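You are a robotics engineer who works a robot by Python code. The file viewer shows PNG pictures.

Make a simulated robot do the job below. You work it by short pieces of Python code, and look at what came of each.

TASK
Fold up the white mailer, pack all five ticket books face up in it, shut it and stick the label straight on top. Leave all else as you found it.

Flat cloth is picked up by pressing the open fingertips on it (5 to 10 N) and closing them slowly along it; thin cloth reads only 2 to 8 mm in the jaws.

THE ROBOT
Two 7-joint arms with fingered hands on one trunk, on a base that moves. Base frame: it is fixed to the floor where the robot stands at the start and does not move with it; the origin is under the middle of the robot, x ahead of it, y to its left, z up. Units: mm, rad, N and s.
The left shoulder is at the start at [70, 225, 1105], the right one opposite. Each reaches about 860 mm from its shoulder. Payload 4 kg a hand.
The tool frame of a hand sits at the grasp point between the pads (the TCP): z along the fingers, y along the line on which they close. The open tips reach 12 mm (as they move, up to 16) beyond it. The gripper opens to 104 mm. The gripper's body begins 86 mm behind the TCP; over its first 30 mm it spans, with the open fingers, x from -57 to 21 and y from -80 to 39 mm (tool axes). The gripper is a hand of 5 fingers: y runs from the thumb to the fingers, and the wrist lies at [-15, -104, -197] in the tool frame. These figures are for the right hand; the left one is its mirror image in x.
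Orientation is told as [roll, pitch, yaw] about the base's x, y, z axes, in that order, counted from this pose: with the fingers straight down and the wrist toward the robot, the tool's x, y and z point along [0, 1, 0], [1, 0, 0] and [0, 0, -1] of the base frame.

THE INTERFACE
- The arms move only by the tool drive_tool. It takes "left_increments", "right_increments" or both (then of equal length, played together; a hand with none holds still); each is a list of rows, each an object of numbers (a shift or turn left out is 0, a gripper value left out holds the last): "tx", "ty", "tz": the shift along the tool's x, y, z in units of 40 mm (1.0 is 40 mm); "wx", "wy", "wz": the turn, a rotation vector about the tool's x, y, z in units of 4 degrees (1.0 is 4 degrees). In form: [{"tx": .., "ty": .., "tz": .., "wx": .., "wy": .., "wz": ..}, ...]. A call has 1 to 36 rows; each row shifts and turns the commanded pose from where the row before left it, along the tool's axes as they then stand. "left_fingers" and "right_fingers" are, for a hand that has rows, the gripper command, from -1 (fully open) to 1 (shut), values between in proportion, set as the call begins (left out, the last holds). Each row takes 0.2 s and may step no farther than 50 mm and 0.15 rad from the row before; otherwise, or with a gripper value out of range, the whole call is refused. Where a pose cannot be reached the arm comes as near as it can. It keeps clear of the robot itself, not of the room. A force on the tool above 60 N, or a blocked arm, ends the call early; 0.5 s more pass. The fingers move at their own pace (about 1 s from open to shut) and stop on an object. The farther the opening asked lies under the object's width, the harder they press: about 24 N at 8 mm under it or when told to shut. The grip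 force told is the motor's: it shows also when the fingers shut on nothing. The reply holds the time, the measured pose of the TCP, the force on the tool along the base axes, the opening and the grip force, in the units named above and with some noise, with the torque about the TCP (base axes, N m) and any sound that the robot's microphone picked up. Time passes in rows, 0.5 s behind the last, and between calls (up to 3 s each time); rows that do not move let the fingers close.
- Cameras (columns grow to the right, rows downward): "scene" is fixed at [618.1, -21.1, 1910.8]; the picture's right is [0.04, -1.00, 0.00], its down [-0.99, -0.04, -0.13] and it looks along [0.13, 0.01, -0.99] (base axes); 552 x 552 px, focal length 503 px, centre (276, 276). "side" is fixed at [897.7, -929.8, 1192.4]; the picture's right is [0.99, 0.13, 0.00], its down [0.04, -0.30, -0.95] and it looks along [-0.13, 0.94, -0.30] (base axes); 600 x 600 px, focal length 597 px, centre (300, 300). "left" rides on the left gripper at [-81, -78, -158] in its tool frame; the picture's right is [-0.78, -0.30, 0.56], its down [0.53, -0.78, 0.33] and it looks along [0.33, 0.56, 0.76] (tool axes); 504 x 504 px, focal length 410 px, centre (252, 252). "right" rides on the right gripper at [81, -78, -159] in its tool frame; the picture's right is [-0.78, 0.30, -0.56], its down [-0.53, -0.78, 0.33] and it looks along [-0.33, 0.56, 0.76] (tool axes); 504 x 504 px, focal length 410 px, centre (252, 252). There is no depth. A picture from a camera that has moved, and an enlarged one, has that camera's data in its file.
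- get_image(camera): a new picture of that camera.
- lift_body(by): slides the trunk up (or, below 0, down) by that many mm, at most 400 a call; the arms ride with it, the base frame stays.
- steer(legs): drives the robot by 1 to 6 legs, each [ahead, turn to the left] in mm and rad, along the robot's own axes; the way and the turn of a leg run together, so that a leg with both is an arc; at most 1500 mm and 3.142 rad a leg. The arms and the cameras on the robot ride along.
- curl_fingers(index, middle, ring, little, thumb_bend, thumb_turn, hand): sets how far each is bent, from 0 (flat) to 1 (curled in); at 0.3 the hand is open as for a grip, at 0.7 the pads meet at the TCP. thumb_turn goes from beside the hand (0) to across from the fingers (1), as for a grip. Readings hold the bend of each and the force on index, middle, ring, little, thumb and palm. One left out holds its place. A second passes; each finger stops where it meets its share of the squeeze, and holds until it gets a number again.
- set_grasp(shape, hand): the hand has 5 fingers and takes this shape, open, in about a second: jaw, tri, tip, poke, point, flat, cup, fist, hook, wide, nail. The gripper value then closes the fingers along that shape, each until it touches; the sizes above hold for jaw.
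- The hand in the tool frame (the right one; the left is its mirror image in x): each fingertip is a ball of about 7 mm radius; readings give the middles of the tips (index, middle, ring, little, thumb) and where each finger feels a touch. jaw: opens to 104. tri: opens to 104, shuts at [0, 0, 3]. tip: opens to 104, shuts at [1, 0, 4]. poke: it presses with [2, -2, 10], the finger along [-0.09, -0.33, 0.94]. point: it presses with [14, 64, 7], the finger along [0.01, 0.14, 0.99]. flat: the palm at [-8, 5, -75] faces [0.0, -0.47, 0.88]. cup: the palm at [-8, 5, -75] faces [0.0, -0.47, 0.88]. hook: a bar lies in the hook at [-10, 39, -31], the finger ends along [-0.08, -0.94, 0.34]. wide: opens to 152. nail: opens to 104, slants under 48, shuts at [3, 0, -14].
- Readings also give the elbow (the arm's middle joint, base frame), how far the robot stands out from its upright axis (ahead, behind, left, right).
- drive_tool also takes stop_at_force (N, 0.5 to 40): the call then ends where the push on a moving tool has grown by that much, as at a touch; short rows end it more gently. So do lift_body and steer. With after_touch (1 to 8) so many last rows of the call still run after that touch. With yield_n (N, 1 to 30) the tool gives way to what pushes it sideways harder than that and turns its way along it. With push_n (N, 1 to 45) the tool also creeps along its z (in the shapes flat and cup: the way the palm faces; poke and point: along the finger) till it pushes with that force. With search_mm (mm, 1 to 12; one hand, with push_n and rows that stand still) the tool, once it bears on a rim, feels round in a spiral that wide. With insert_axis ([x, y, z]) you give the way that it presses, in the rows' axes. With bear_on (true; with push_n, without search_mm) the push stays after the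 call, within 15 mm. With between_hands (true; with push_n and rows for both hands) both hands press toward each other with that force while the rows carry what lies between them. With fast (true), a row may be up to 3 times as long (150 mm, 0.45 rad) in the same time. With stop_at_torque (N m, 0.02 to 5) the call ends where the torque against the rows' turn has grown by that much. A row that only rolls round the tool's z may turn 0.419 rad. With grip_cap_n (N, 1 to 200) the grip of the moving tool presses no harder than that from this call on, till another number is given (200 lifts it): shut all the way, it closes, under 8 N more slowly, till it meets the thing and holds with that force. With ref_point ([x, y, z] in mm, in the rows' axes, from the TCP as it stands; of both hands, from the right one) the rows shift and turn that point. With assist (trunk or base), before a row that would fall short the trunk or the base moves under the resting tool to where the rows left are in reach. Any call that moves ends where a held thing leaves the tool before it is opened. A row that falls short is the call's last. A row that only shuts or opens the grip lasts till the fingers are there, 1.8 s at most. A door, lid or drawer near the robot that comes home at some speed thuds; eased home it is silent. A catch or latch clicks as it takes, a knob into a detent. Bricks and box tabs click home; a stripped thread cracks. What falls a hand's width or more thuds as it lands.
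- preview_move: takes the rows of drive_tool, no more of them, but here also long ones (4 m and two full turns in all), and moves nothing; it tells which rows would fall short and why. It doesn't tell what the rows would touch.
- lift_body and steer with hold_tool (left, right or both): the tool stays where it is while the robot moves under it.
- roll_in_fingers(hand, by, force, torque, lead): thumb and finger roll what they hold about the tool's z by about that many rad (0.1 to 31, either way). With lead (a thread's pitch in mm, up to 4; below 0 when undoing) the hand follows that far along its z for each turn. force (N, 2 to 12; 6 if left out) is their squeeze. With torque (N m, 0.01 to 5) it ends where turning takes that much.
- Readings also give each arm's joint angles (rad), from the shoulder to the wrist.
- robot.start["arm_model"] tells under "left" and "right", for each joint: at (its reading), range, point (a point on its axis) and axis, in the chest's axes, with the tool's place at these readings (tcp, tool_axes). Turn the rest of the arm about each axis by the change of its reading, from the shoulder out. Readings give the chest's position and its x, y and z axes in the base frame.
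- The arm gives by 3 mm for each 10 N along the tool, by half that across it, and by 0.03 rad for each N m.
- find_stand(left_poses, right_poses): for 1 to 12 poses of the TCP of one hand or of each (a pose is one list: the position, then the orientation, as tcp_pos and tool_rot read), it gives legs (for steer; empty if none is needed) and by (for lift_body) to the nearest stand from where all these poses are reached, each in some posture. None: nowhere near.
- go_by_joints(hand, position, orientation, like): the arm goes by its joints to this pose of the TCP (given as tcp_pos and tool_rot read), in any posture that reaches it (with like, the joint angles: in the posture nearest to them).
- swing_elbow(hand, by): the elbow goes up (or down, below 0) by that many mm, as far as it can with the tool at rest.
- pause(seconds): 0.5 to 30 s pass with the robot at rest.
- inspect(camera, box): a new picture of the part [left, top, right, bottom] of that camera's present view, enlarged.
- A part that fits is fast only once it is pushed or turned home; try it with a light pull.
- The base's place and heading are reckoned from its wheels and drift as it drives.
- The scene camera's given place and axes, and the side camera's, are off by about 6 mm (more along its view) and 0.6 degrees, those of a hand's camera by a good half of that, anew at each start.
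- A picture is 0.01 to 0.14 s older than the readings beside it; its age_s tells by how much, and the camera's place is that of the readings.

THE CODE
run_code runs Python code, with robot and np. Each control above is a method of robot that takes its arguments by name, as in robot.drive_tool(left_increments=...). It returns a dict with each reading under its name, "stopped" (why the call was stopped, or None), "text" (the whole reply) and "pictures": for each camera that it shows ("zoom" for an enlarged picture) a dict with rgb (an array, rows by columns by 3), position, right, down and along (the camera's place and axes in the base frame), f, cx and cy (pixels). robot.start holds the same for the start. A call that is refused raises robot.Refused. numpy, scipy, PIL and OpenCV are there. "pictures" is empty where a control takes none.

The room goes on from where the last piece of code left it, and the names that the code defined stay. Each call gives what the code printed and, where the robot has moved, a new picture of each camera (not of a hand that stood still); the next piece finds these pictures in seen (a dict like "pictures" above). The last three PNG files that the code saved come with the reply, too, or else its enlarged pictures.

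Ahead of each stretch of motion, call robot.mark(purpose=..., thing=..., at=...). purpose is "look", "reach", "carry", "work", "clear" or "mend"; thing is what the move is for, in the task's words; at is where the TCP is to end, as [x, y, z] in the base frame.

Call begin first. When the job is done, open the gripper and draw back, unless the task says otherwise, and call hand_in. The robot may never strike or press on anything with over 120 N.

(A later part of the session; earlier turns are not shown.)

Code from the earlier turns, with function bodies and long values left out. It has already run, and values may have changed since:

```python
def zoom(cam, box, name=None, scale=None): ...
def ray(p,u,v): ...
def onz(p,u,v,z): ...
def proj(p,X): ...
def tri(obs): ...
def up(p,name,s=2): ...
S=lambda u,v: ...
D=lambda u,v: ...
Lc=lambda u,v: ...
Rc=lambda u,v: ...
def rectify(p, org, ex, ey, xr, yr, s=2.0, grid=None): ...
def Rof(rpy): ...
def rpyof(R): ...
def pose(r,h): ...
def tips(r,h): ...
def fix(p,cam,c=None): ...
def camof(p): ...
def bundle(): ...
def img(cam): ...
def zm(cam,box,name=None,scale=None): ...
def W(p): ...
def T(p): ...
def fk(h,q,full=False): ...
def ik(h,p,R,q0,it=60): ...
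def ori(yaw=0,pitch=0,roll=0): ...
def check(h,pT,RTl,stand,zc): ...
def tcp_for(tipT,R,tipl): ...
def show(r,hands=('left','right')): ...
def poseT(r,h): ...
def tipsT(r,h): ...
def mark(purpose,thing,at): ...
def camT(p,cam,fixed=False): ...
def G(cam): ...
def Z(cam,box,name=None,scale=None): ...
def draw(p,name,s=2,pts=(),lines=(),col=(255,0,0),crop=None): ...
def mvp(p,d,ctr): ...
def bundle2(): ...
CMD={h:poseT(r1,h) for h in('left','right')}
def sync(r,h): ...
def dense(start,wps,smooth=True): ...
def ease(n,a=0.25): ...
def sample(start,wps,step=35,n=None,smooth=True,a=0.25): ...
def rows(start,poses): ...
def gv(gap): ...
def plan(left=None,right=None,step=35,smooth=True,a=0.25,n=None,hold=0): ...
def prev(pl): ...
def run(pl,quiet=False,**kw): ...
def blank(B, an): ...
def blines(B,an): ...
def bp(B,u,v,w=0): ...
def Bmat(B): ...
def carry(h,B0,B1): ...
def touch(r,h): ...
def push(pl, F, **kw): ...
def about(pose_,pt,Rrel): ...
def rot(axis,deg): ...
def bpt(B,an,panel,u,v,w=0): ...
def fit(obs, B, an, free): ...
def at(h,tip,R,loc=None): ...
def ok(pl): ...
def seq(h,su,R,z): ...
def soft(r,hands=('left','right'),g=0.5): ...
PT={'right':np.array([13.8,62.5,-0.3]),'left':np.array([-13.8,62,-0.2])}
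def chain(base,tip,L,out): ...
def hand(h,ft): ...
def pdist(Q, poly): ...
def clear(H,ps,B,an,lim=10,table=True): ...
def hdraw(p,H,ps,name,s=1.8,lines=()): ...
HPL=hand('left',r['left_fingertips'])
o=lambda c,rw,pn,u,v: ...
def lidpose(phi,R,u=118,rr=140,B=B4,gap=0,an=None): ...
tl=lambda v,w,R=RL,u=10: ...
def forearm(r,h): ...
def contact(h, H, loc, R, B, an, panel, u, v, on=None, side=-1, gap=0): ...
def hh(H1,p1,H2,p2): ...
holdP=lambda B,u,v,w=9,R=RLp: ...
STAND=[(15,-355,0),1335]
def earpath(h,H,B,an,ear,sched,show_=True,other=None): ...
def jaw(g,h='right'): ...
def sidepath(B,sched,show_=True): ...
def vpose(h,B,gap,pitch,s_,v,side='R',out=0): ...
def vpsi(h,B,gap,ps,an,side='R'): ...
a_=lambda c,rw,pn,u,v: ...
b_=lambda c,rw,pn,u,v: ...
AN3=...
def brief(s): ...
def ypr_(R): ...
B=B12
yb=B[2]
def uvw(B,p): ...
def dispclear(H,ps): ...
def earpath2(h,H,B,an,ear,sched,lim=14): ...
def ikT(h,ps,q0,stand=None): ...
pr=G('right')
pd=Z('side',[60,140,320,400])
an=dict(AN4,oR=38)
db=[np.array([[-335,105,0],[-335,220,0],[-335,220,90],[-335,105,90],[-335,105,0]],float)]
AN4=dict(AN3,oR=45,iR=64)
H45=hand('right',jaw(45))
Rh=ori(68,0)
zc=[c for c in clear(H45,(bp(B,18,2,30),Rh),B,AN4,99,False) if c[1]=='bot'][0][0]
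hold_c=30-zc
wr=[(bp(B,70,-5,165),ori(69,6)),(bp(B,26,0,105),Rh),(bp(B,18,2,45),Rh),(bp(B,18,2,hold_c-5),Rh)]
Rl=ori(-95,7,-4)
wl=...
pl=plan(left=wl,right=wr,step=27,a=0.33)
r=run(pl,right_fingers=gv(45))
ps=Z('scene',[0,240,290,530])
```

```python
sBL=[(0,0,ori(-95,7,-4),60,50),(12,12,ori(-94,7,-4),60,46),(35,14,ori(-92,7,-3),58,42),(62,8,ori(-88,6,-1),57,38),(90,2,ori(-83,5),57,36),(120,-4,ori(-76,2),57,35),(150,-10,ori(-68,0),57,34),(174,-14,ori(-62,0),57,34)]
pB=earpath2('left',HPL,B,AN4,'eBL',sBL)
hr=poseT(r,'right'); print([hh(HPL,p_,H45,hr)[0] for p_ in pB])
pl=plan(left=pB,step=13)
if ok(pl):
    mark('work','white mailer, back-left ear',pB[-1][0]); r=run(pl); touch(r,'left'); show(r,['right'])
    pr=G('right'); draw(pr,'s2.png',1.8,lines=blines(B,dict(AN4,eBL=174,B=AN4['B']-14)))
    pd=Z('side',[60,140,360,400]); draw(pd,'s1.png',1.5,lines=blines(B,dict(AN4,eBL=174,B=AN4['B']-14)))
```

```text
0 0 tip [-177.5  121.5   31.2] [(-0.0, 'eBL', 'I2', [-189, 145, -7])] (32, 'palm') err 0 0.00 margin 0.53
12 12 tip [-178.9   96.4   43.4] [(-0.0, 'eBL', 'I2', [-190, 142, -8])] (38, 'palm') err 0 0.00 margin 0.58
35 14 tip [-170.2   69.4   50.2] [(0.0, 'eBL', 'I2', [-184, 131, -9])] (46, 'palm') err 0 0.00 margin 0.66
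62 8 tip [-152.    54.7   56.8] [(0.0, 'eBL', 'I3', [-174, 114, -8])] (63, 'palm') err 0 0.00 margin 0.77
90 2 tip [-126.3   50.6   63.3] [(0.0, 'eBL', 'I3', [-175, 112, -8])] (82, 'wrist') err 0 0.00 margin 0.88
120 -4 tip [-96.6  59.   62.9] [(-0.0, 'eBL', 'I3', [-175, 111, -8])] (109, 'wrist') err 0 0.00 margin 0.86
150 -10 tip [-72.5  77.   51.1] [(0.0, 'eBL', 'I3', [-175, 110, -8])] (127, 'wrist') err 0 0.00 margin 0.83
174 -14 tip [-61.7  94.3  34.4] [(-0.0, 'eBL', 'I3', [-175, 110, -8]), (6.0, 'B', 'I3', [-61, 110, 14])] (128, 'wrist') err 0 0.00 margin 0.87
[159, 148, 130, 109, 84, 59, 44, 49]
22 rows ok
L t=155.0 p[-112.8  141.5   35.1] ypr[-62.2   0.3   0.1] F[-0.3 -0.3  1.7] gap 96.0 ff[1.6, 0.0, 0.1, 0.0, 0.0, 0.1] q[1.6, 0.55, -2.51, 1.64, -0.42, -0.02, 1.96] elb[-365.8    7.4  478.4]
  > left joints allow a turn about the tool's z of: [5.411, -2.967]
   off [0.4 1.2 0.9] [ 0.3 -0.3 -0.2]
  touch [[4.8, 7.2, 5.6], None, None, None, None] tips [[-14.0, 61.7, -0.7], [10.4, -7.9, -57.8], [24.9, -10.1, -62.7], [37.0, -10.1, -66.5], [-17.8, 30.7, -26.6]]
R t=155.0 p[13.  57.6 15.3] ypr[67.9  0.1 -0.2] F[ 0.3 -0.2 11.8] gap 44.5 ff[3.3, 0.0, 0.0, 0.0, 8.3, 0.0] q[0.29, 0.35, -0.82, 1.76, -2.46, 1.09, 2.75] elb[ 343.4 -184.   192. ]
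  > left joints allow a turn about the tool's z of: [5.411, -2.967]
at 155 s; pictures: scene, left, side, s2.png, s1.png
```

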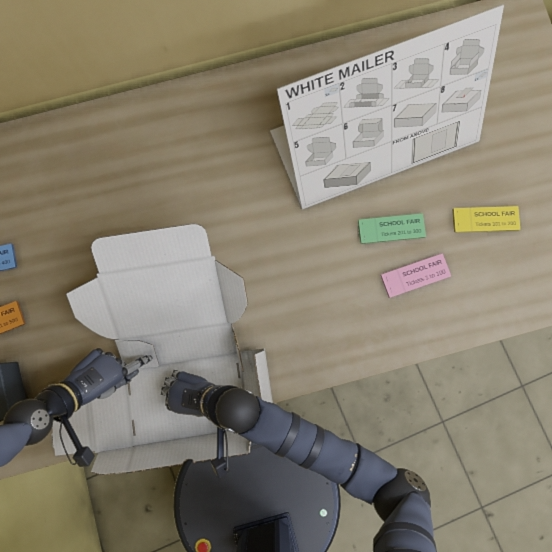

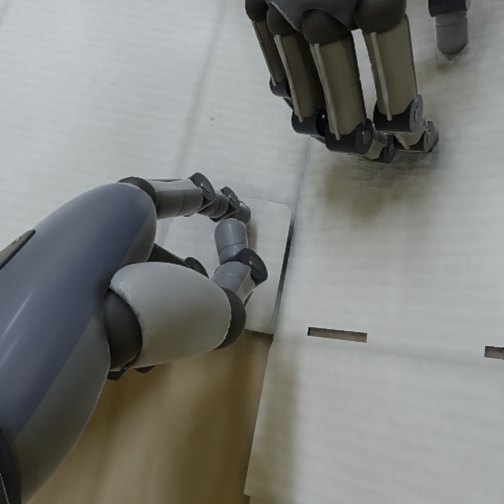

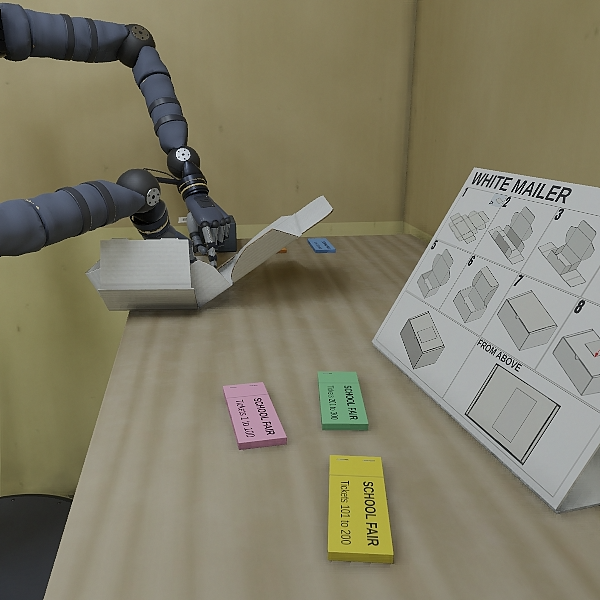

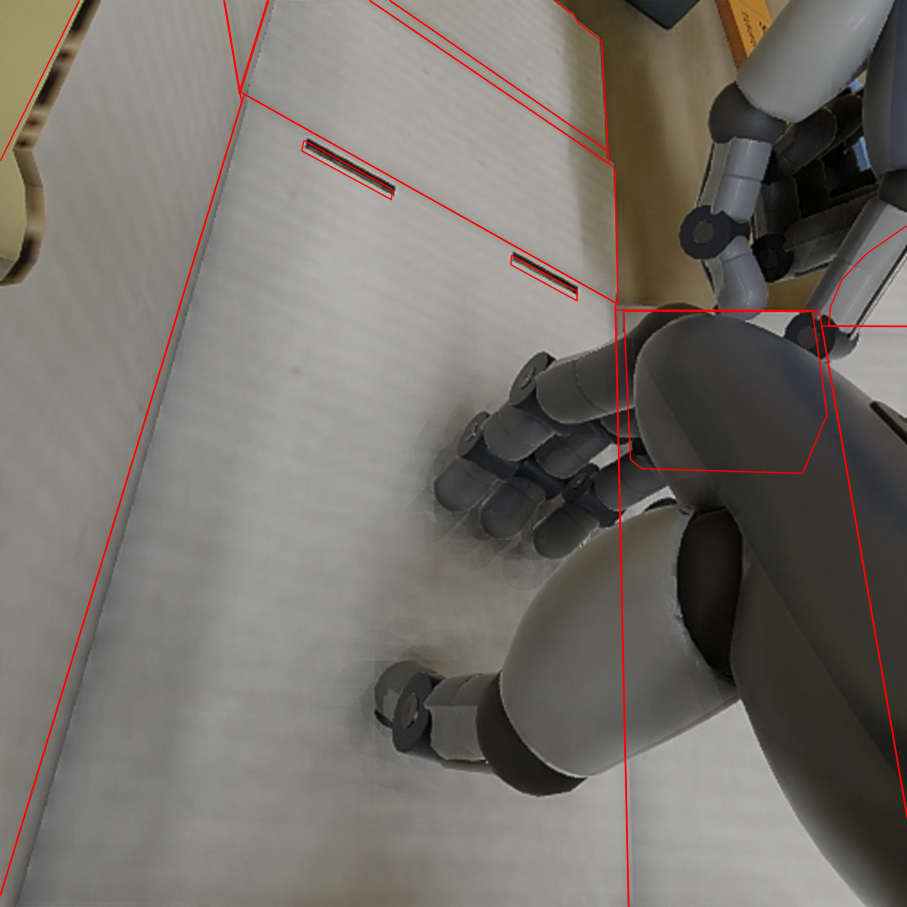

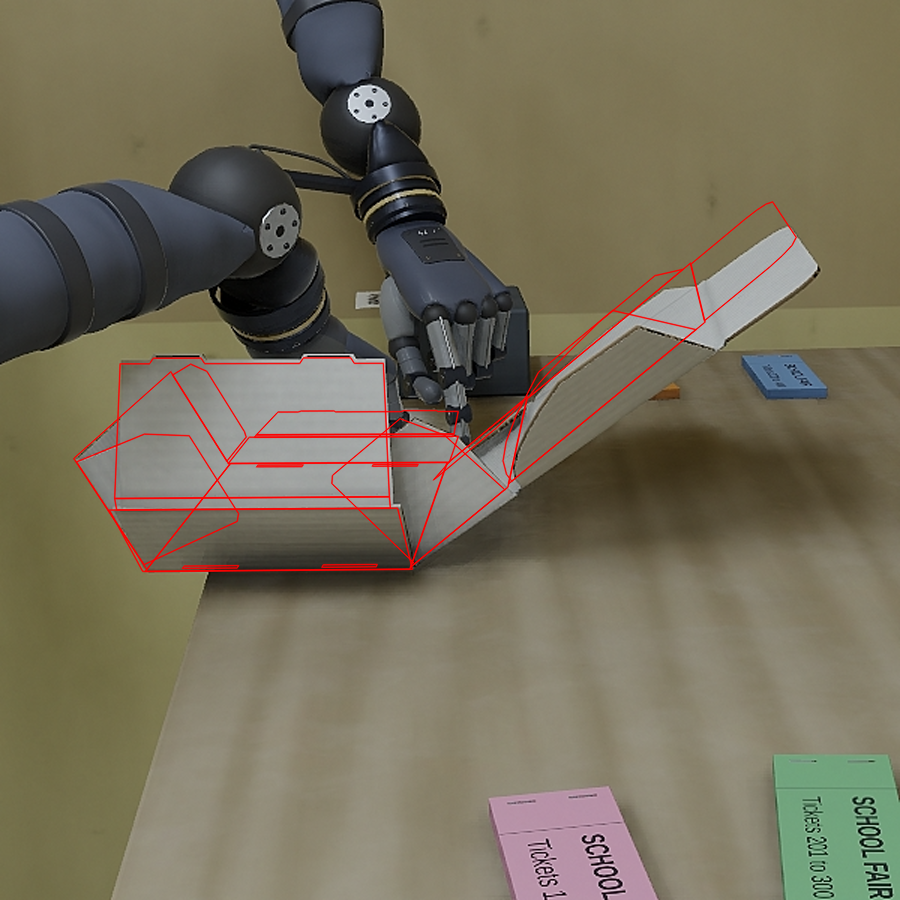

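```python
AN5=dict(AN4,eBL=88,B=50)
back=earpath2('left',HPL,B,AN4,'eBL',[(145,-10,ori(-66,0),57,34),(110,-6,ori(-70,3),57,35),(78,-4,ori(-72,6),57,36)])
Rf=ori(-66,14,4)
via=[at('left',bp(B,-188,20,62),ori(-70,9,1)),at('left',bp(B,-208,-70,52),ori(-68,12,3)),at('left',bp(B,-207,-118,40),Rf),at('left',bp(B,-190,-124,35),Rf)]
sFL=[(0,0,Rf,60,44),(14,10,Rf,60,42),(36,12,ori(-68,12,3),58,40),(62,7,ori(-72,9,2),57,38),(90,2,ori(-77,6),57,36),(120,-4,ori(-83,3),57,35),(150,-10,ori(-88,0),57,34),(174,-15,ori(-92,0),57,34)]
pF=earpath2('left',HPL,B,AN5,'eFL',sFL)
pl1=plan(left=back+via,step=22)
for a_l in pl1['left'][3:]: print(np.round(uvw(B,a_l[0]+a_l[1]@PT['left'])),clear(HPL,a_l,B,AN5,12),dispclear(HPL,a_l))
print([hh(HPL,p_,H45,hr)[0] for p_ in pF]); print(len(pl1['left']))
```

```text
145 -10 tip [-75.9  74.3  53.9] [(0.0, 'eBL', 'I3', [-175, 110, -8])] (127, 'wrist') err 0 0.00 margin 0.80
110 -6 tip [-106.5   59.    65.5] [(0.0, 'eBL', 'I3', [-175, 111, -8])] (102, 'wrist') err 0 0.00 margin 0.80
78 -4 tip [-138.1   59.5   63.8] [(0.0, 'eBL', 'I3', [-174, 112, -8])] (74, 'palm') err 0 0.00 margin 0.89
0 0 tip [-177.5 -106.3   36.1] [(-0.0, 'eFL', 'I2', [-189, -142, -8])] (67, 'palm') err 0 0.00 margin 0.56
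14 10 tip [-177.6  -83.6   43.7] [(0.0, 'eFL', 'I3', [-176, -119, -8])] (52, 'palm') err 0 0.00 margin 0.58
36 12 tip [-169.2  -61.8   47.5] [(0.0, 'eFL', 'I3', [-174, -117, -8])] (43, 'palm') err 0 0.00 margin 0.60
62 7 tip [-151.8  -47.6   53.4] [(0.0, 'eFL', 'I3', [-173, -115, -8])] (50, 'palm') err 0 0.00 margin 0.61
90 2 tip [-126.4  -41.8   58.7] [(0.0, 'eFL', 'I3', [-173, -113, -8])] (70, 'palm') err 0 0.00 margin 0.61
120 -4 tip [-97.1 -49.9  59.7] [(0.0, 'eFL', 'I3', [-174, -112, -8])] (97, 'wrist') err 0 0.00 margin 0.58
150 -10 tip [-72.9 -69.2  50.9] [(0.0, 'eFL', 'I3', [-174, -111, -8])] (117, 'wrist') err 0 0.00 margin 0.54
174 -15 tip [-61.8 -89.3  36.9] [(-0.0, 'eFL', 'I3', [-175, -111, -8]), (5.9, 'F', 'I3', [-61, -111, 14])] (118, 'wrist') err 0 0.00 margin 0.55
[-96.  63.  63.] [(-0.1, 'eBL', 'T3', [-200, 123, -3])] (111, 'wrist')
[-115.   59.   66.] [(-7.7, 'eBL', 'I2', [-184, 123, -1])] (94, 'wrist')
[-135.   60.   64.] [(6.8, 'eBL', 'I3', [-171, 113, -15])] (77, 'palm')
[-153.   54.   63.] [] (62, 'palm')
[-171.   42.   63.] [] (52, 'palm')
[-184.   26.   62.] [] (37, 'T1')
[-193.   11.   61.] [] (27, 'T1')
[-199.   -7.   60.] [] (22, 'T1')
[-203.  -27.   58.] [] (18, 'L2')
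[-207.  -47.   55.] [] (17, 'L2')
[-208.  -67.   52.] [] (25, 'palm')
[-208.  -87.   49.] [] (36, 'palm')
[-208. -107.   44.] [(9.2, 'eFL', 'I3', [-207, -128, -7])] (53, 'palm')
[-207. -118.   40.] [] (64, 'L0')
[-198. -123.   37.] [] (71, 'palm')
[-190. -124.   35.] [] (76, 'palm')
[173, 160, 142, 120, 95, 75, 73, 88]
19
at 155 s; pictures: none, as the robot has not moved
```

```python
via=[at('left',bp(B,-180,22,68),ori(-68,4,1)),at('left',bp(B,-206,-66,58),ori(-64,8,3)),at('left',bp(B,-207,-118,42),Rf),at('left',bp(B,-190,-124,35),Rf)]
pl1=plan(left=back+via,step=24)
print(min(dispclear(HPL,a_l) for a_l in pl1['left']))
if ok(pl1):
    mark('reach','white mailer, front-left ear',via[-1][0]); r=run(pl1)
    pl=plan(left=pF,step=13)
    if ok(pl):
        mark('work','white mailer, front-left ear',pF[-1][0]); r=run(pl); touch(r,'left'); show(r,['right'])
a_=dict(AN5,eFL=174,F=AN4['F']-15)
pr=G('right'); draw(pr,'s2.png',1.8,lines=blines(B,a_))
ps=Z('scene',[0,240,290,530]); draw(ps,'s0.png',1.7,lines=blines(B,a_))
```

```text
(25, 'L2')
17 rows ok
L t=159.6 p[-266.2  -54.    21.6] ypr[-66.1  13.8   3.8] F[ 0.7 -0.1  0.2] gap 96.0 ff[0.1, 0.1, 0.1, 0.1, 0.0, 0.1] q[0.72, 1.44, -1.78, 1.95, 0.1, 0.26, 0.52] elb[-531.6 -243.4  436.5]
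  > left joints allow a turn about the tool's z of: [3.84, 0.0]
   off [0.1 2.1 0.9] [-0.3  0.1 -0.2]
19 rows ok
L t=163.8 p[-136.2   -7.    37.8] ypr[-92.    0.1  -0.2] F[-0.9  0.1  1.7] gap 96.0 ff[2.0, 0.0, 0.1, 0.0, 0.0, 0.0] q[1.61, 0.75, -2.56, 1.96, -0.92, 0.13, 1.87] elb[-423.8  -30.6  477.4]
  > left joints allow a turn about the tool's z of: [4.363, 0.0]
   off [-0.6  2.1  1.1] [-0.2 -0.1  0. ]
  touch [[-4.0, 4.6, 5.2], None, None, None, None] tips [[-13.7, 62.9, -0.7], [10.4, -7.9, -57.8], [24.9, -10.1, -62.7], [37.0, -10.1, -66.5], [-17.8, 30.7, -26.6]]
R t=163.8 p[12.9 57.7 15.2] ypr[67.9  0.1 -0.1] F[ 1.2 -0.8 11. ] gap 44.5 ff[3.6, 0.0, 0.0, 0.0, 8.2, 0.0] q[0.29, 0.35, -0.82, 1.77, -2.46, 1.1, 2.76] elb[ 342.1 -184.3  189.9]
  > left joints allow a turn about the tool's z of: [4.363, 0.0]
at 164 s; pictures: scene, left, side, s2.png, s0.png
```

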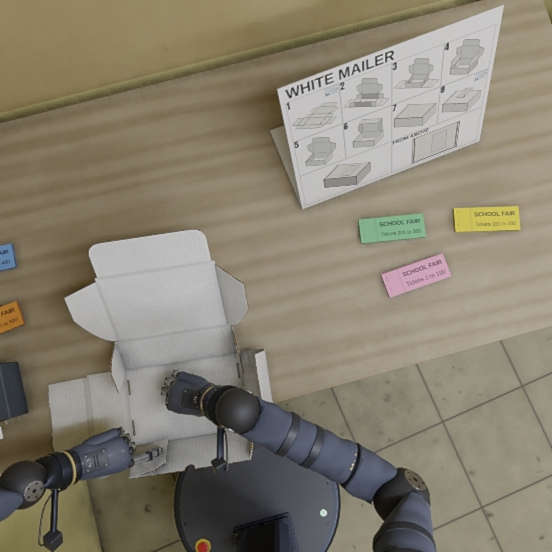

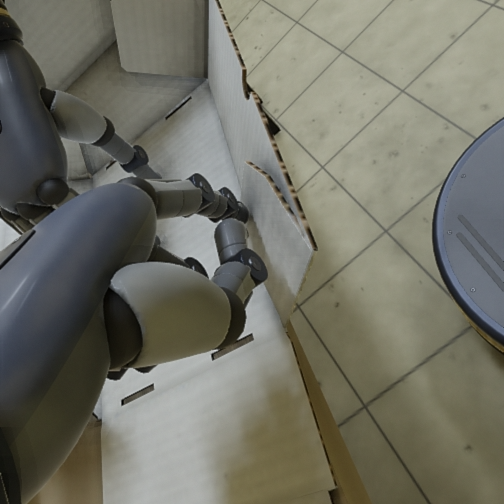

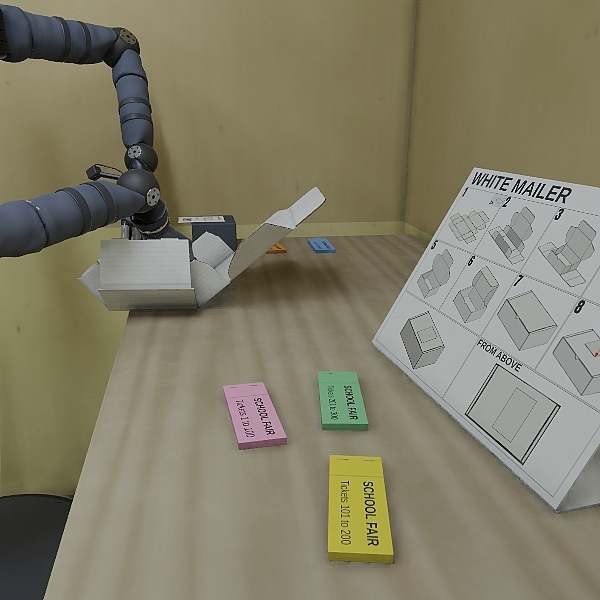

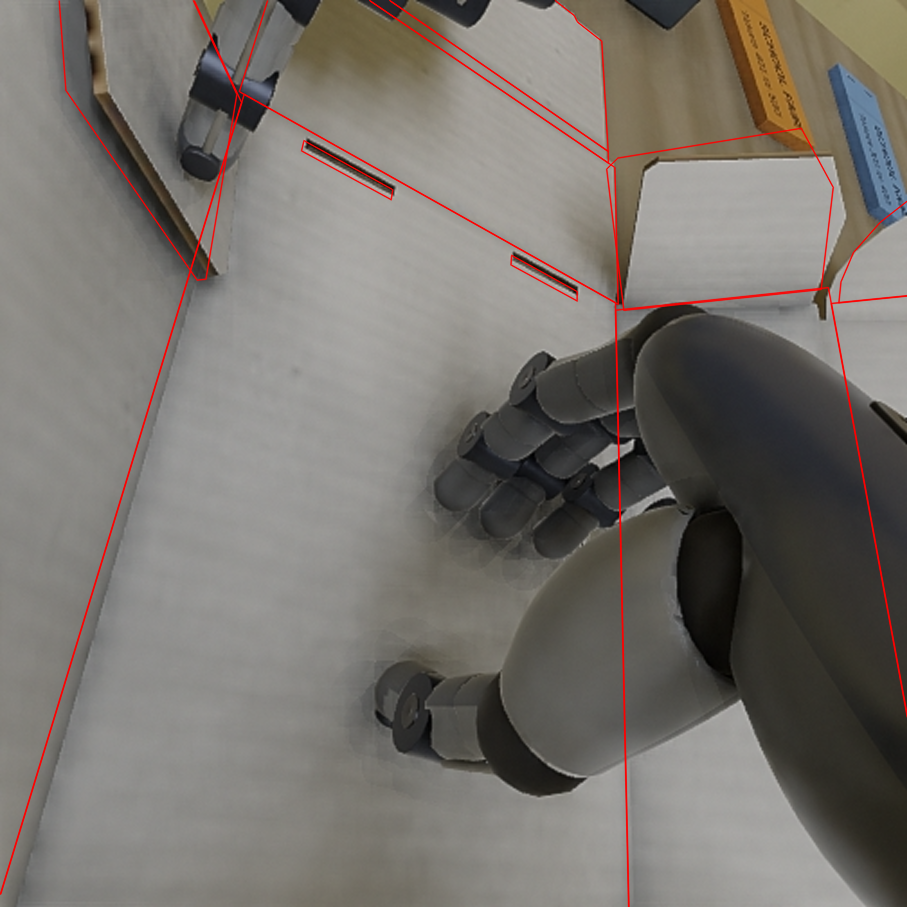

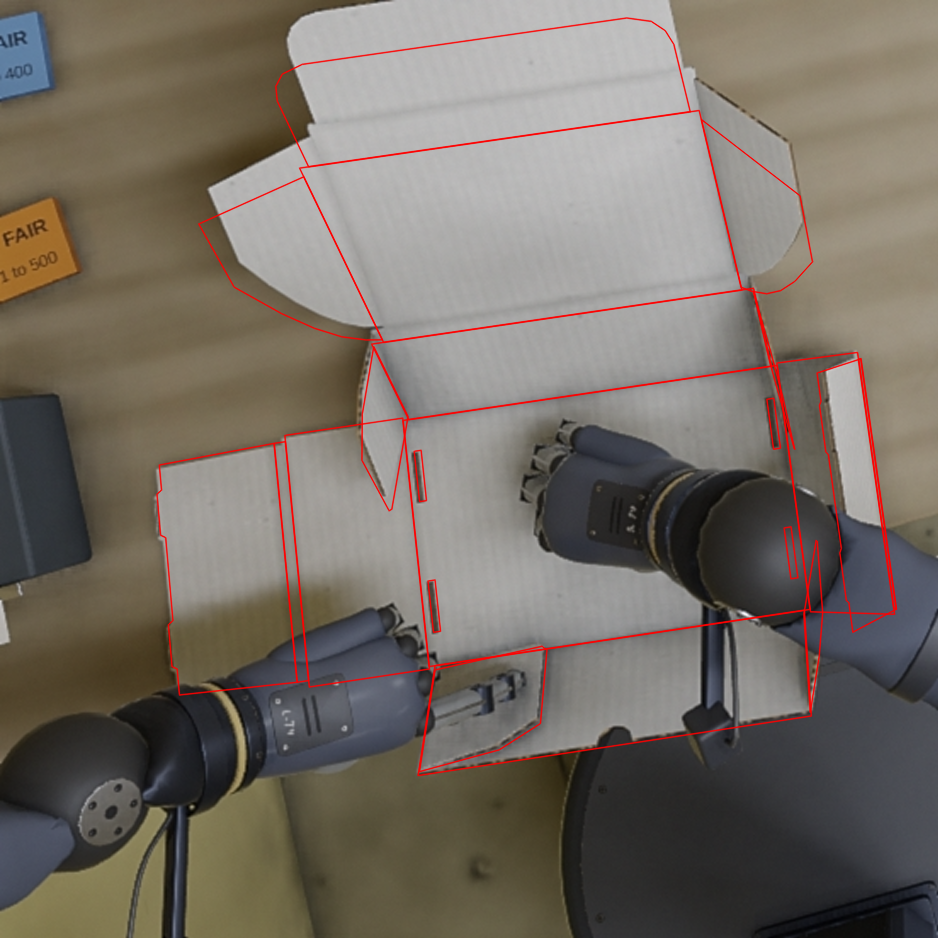

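```python
AN5=dict(AN4,eBL=86,B=43,eFL=86,F=54)
back=earpath2('left',HPL,B,dict(AN5,F=62),'eFL',[(145,-11,ori(-88,0),57,34),(112,-9,ori(-80,2),57,38),(84,-8,ori(-72,3),55,50)])
WIDE_L=np.array([(-6,81.5,-15),(11,83,-14),(28,84,-17),(46,78,-37.5),(0,-83.4,-15)]); HWL=hand('left',WIDE_L)
Rw=ori(yb+20,2); hov=at('left',bp(B,-119,96,128),Rw,(2.5,82,-14))
print('hover',hov[0],clear(HWL,hov,B,AN5,30),hh(HWL,hov,H45,hr),hh(HWL,hov,*[(forearm(r,'right')),(np.zeros(3),np.eye(3))]),check('left',*hov,*STAND))
via=[at('left',bp(B,-146,-40,110),ori(-55,3)),at('left',bp(B,-135,20,128),ori(-22,2)),hov]
pl=plan(left=back+via,step=30)
for a_l in pl['left'][3:]: print(np.round(uvw(B,a_l[0]+a_l[1]@PT['left'])),clear(HPL,a_l,B,AN5,12),dispclear(HPL,a_l),hh(HPL,a_l,H45,hr))
good=ok(pl)
```

```text
145 -11 tip [-76.2 -67.5  53.3] [(-0.0, 'eFL', 'I3', [-174, -111, -8])] (117, 'wrist') err 0 0.00 margin 0.55
112 -9 tip [-104.7  -55.4   65.7] [(0.0, 'eFL', 'I3', [-174, -115, -8])] (103, 'palm') err 0 0.00 margin 0.52
84 -8 tip [-132.   -63.4   73.6] [(0.0, 'eFL', 'I3', [-171, -127, -8])] (93, 'palm') err 0 0.00 margin 0.45
hover [-87.7  87.  111.1] [] (42, 'cam', 'wrist') (45, 'cam', 'fore') err 0 0.00 margin 0.27 q [0.49, 0.51, -1.05, 2.14, 0.02, -1.73, 1.3] elbow [-356.5 -137.   228.5]
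[-122.  -60.   70.] [(-7.6, 'eFL', 'I3', [-170, -122, 0])] (94, 'palm') (102, 'I3', 'I1')
[-135.  -60.   79.] [(4.7, 'eFL', 'I3', [-178, -129, -13])] (96, 'L2') (114, 'I3', 'I1')
[-141.  -50.   97.] [(10.2, 'eFL', 'I3', [-196, -138, -17])] (98, 'L2') (119, 'I3', 'I1')
[-146.  -40.  110.] [] (102, 'L2') (123, 'I3', 'I1')
[-148.  -28.  116.] [] (105, 'L1') (123, 'I3', 'I1')
[-146.  -16.  122.] [] (111, 'L1') (121, 'I3', 'I1')
[-142.   -2.  125.] [] (120, 'L1') (117, 'I3', 'I1')
[-138.   11.  128.] [] (129, 'L1') (113, 'I3', 'M1')
[-134.   24.  128.] [] (138, 'L1') (110, 'I3', 'M1')
[-129.   36.  127.] [] (149, 'L1') (106, 'I3', 'M1')
[-123.   49.  125.] [] (162, 'L1') (102, 'I3', 'M1')
[-114.   62.  122.] [] (177, 'L1') (85, 'cam', 'cam')
[-107.   72.  119.] [] (190, 'L1') (72, 'cam', 'wrist')
[-101.   79.  116.] [] (199, 'L1') (53, 'cam', 'wrist')
[-97.  83. 114.] [] (205, 'L1') (42, 'cam', 'wrist')
18 rows left hand would fall short: row 13, 14, 15, 16, 17, 18 (row 13: joint 5, 7 at its end (1 is at the shoulder); short by 14.0 mm and 0.105 rad; another posture of the arm reaches the last pose; with assist the robot looks for a place from which the rows are in reach)
left fingertips at the last pose, as now bent (base frame): [[552.0, 265.0, 963.0], [478.0, 249.0, 1019.0], [468.0, 260.0, 1024.0], [462.0, 270.0, 1028.0], [526.0, 244.0, 989.0]]
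at 164 s; pictures: scene, side
```

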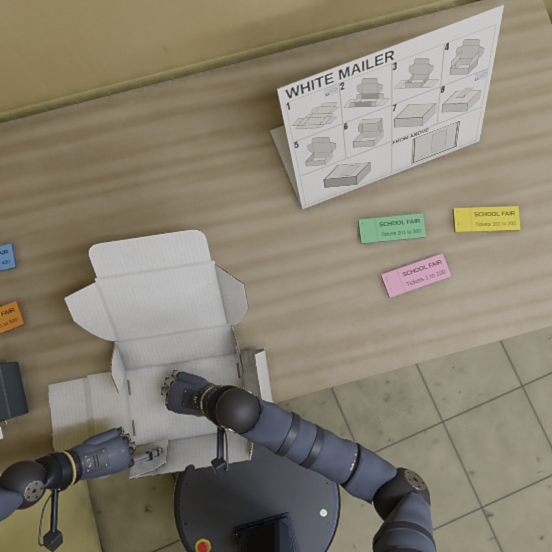

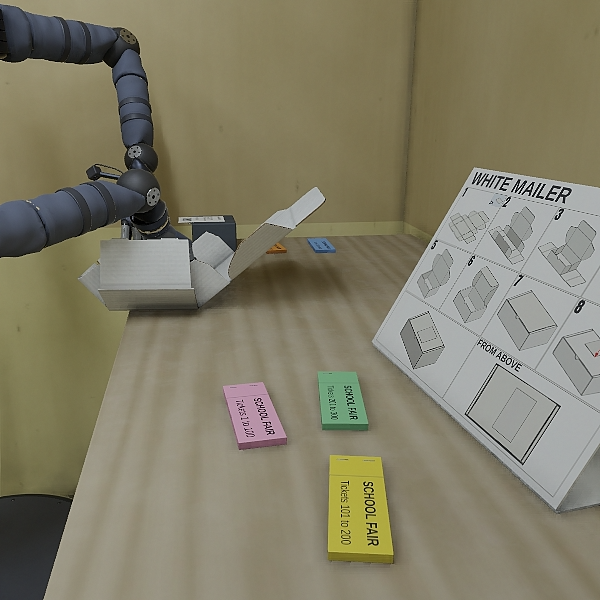

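```python
def okq(pl):
    r_=robot.preview_move(**{h+'_increments':rows(CMD[h],ps) for h,ps in pl.items()}); t=r_['text']; return 'every row is in reach' in t, t.split('\n')[0][:150]
fin=at('left',bp(B,-119,32,81),ori(yb+20,12),(2.5,88,-16)); mid=at('left',bp(B,-119,32,81),ori(yb+20,2),(2.5,88,-16))
print(check('left',*fin,*STAND)); print(check('left',*mid,*STAND))
for dp,dr in [(0,10),(0,-10),(12,0),(-10,0),(12,10),(12,-10),(-10,10),(-10,-10)]:
    bk=[back[0],at('left',back[1][0]+back[1][1]@PT['left'],ori(-80,2+dp/2,dr/2)),at('left',back[2][0]+back[2][1]@PT['left'],ori(-72,3+dp,dr))]
    via=[at('left',bp(B,-146,-40,110),ori(-55,3+dp,dr)),at('left',bp(B,-135,20,128),ori(-22,2+dp/2,dr/2)),hov,mid,fin]
    pl=plan(left=bk+via,step=34); print(dp,dr,len(pl['left']),okq(pl))
```

```text
err 0 0.00 margin 0.36 q [-0.23, 0.28, -0.71, 2.15, -0.65, -1.31, 1.01] elbow [-288.5 -342.9  169.2]
err 0 0.00 margin 0.31 q [-0.17, 0.22, -0.63, 2.21, -0.44, -1.49, 0.84] elbow [-271.2 -323.4  162.5]
0 10 26 (False, 'left hand would fall short: row 14, 15, 16, 17, 18, 19, 20 (row 14: joint 5, 7 at its end (1 is at the shoulder); short by 5.0 mm and 0.035 rad; anoth')
0 -10 26 (False, 'left hand would fall short: row 15, 16, 17, 18, 19, 20 (row 15: joint 5, 7 at its end (1 is at the shoulder); short by 4.0 mm and 0.017 rad; another p')
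12 0 26 (True, 'every row is in reach')
-10 0 26 (False, 'left hand would fall short: row 15, 16, 17, 18, 19, 20 (row 15: joint 5, 7 at its end (1 is at the shoulder); short by 17.0 mm and 0.105 rad; another ')
12 10 27 (True, 'every row is in reach')
12 -10 27 (True, 'every row is in reach')
-10 10 26 (False, 'left hand would fall short: row 14, 15, 16, 17, 18, 19, 20 (row 14: joint 5, 7 at its end (1 is at the shoulder); short by 6.0 mm and 0.052 rad; anoth')
-10 -10 26 (False, 'left hand would fall short: row 15, 16, 17, 18, 19, 20 (row 15: joint 5, 7 at its end (1 is at the shoulder); short by 5.0 mm and 0.035 rad; another p')
at 164 s; pictures: scene, side
```

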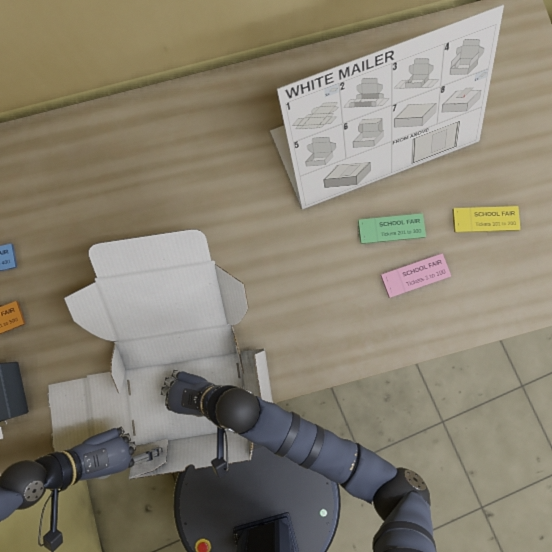

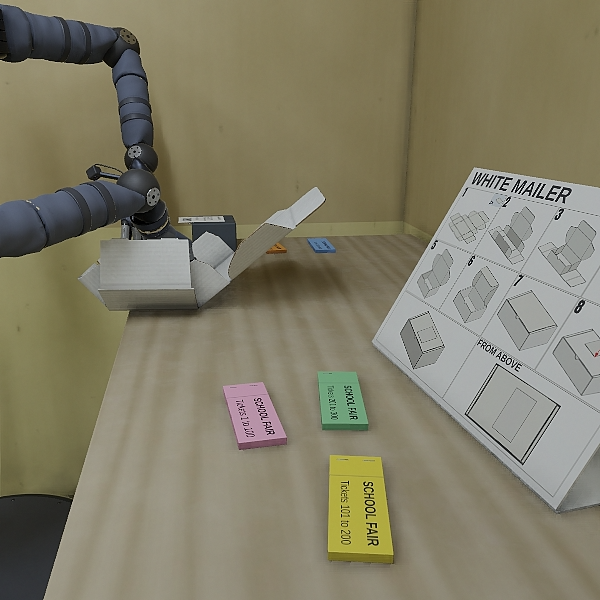

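```python
dp=12
bk=[back[0],at('left',back[1][0]+back[1][1]@PT['left'],ori(-80,2+dp/2)),at('left',back[2][0]+back[2][1]@PT['left'],ori(-72,3+dp))]
hov2=(hov[0]+[0,0,6],hov[1])
via=[at('left',bp(B,-146,-40,112),ori(-55,3+dp)),at('left',bp(B,-135,20,134),ori(-22,2+dp/2)),hov2]
pl=plan(left=bk+via,step=32)
print([clear(HPL,a_l,B,AN5,8) for a_l in pl['left'][4:]])
if ok(pl):
    mark('reach','white mailer, front and back walls',hov2[0]); r=run(pl)
    r=robot.curl_fingers(hand='left',index=0.1,middle=0.1,ring=0.1,little=0.1,thumb_bend=0.0,thumb_turn=1.0); show(r); touch(r,'left')
pr=G('right'); pL=G('left'); ps=Z('scene',[0,210,320,530]); pd=Z('side',[60,120,360,420])
draw(ps,'s0.png',1.7,lines=blines(B,AN5)); draw(pd,'s1.png',1.5,lines=blines(B,AN5)); draw(pL,'s2.png',1.8,lines=blines(B,AN5))
```

```text
[[(1.0, 'eFL', 'I3', [-171, -127, -9])], [(7.0, 'eFL', 'I3', [-185, -131, -15])], [], [], [], [], [], [], [], [], [], [], [], []]
18 rows ok
L t=167.9 p[-88.   87.7 115.7] ypr[13.   1.9  0.3] F[ 0.5  0.2 -0.6] gap 0.0 ff[0.0, 0.0, 0.0, 0.0, 0.0, 0.0] q[1.29, 0.58, -1.9, 2.14, 0.46, -1.57, 1.98] elb[-374.4   -9.2  398.7]
  > left joints allow a turn about the tool's z of: [1.396, -1.222]
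   off [-0.2  0.7 -1.4] [-0.1  0.3 -0.1]
L t=169.1 p[-88.4  87.7 116.1] ypr[12.7  2.   0.3] F[-0.9  0.2  0.9] gap 122.8 ff[0.0, 0.0, 0.0, 0.0, 0.0, 0.0] q[1.29, 0.58, -1.9, 2.15, 0.45, -1.57, 1.98] elb[-374.4   -9.2  398.7]
R t=169.1 p[13.  57.6 15.3] ypr[67.9  0.1 -0.1] F[ 0.  -0.5 12.5] gap 44.5 ff[3.4, 0.0, 0.1, 0.0, 8.3, 0.0] q[0.29, 0.35, -0.82, 1.77, -2.46, 1.09, 2.76] elb[ 343.9 -185.1  190. ]
  touch [None, None, None, None, None] tips [[-9.7, 85.1, -12.7], [10.4, -1.6, -33.3], [27.3, -6.4, -37.9], [39.5, -6.2, -45.6], [-4.9, -51.7, 3.6]]
at 169 s; pictures: scene, left, side, s0.png, s1.png, s2.png
```

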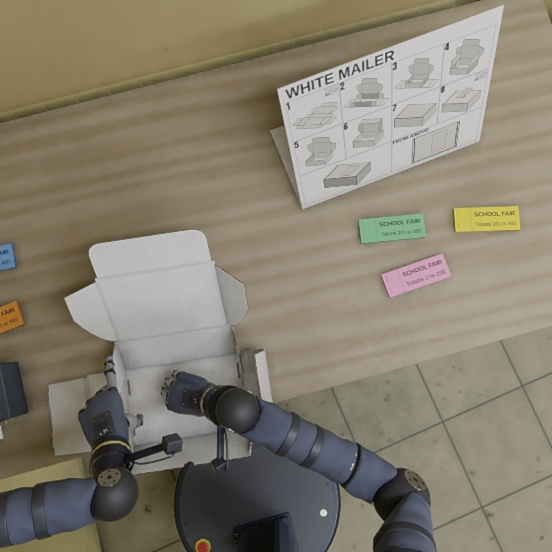

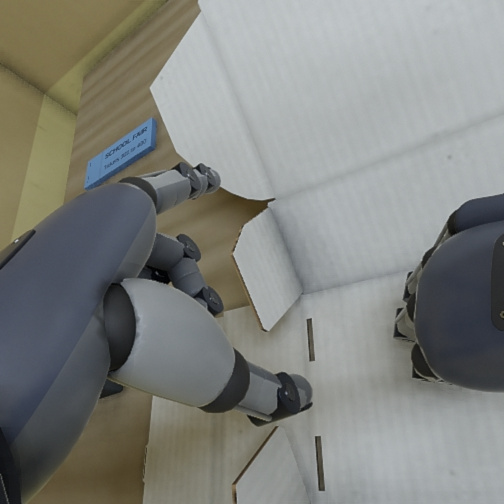

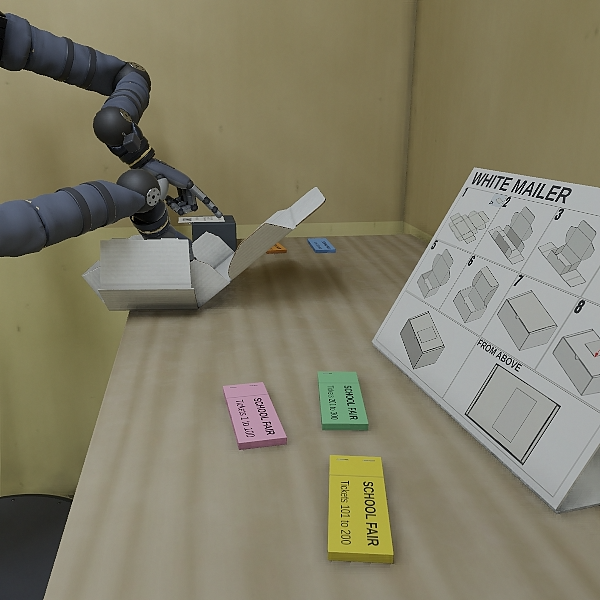

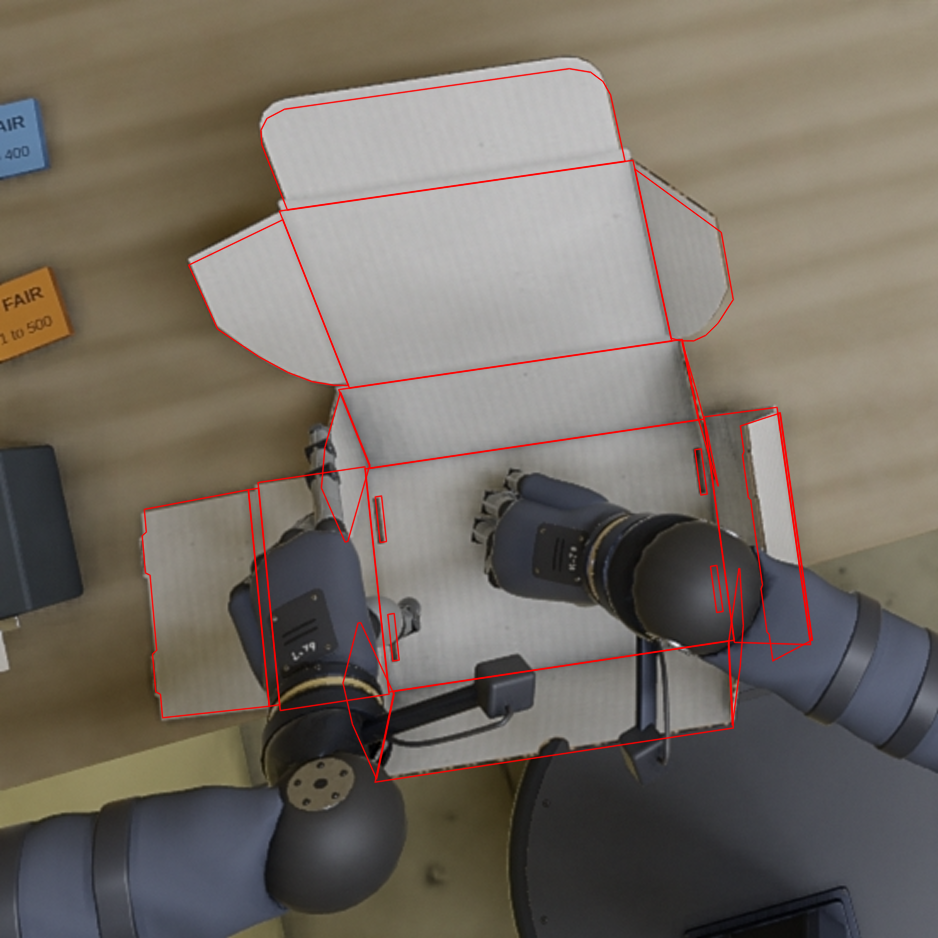

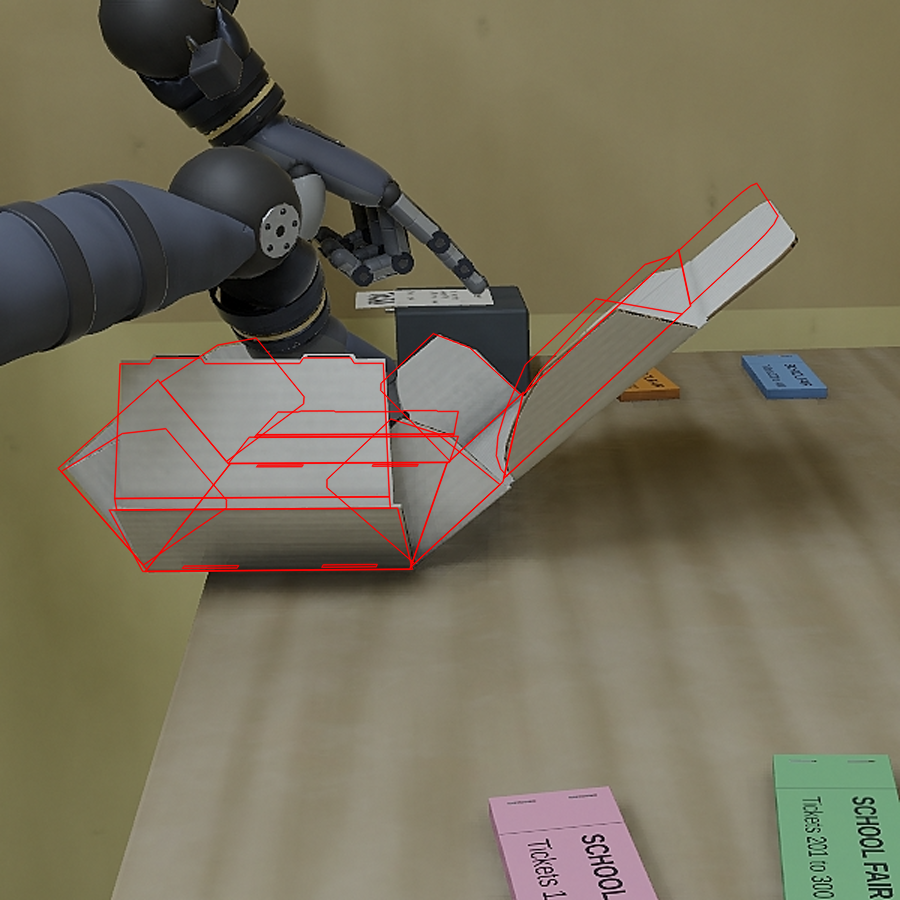

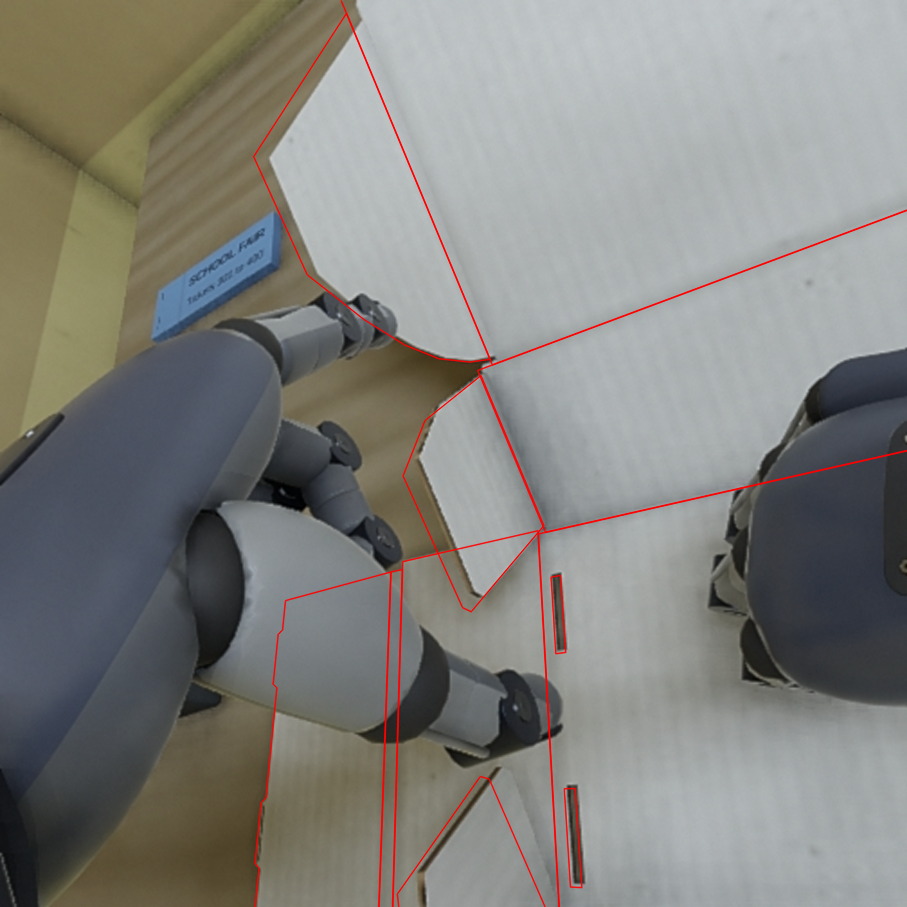

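```python
r=robot.pause(seconds=0.5); show(r,['left']); touch(r,'left'); print([ (k,r[k]) for k in r if 'bend' in k or 'curl' in k])
pr=G('right'); pL=G('left'); ps=Z('scene',[40,300,240,500]); pd=Z('side',[60,120,360,420])
draw(pr,'s0.png',2,lines=blines(B,AN5)); draw(pd,'s1.png',1.5); draw(pL,'s2.png',2)
```

```text
L t=169.6 p[-88.4  87.7 116.1] ypr[12.7  2.   0.3] F[0.3 0.3 0.3] gap 148.7 ff[0.1, 0.1, 0.1, 0.0, 0.0, 0.1] q[1.29, 0.58, -1.9, 2.15, 0.45, -1.57, 1.98] elb[-374.4   -9.2  398.7]
  touch [None, None, None, None, None] tips [[-9.7, 85.1, -12.7], [11.6, 9.1, -20.0], [27.7, 3.0, -25.7], [38.4, -0.1, -35.6], [-1.3, -77.6, -7.2]]
[('left_bend', [0.1, 0.77, 0.79, 0.8, 0.01, 0.96]), ('right_bend', [0.54, 0.53, 0.53, 0.52, 0.53, 1.0])]
at 170 s; pictures: scene, left, side, s0.png, s1.png, s2.png
```

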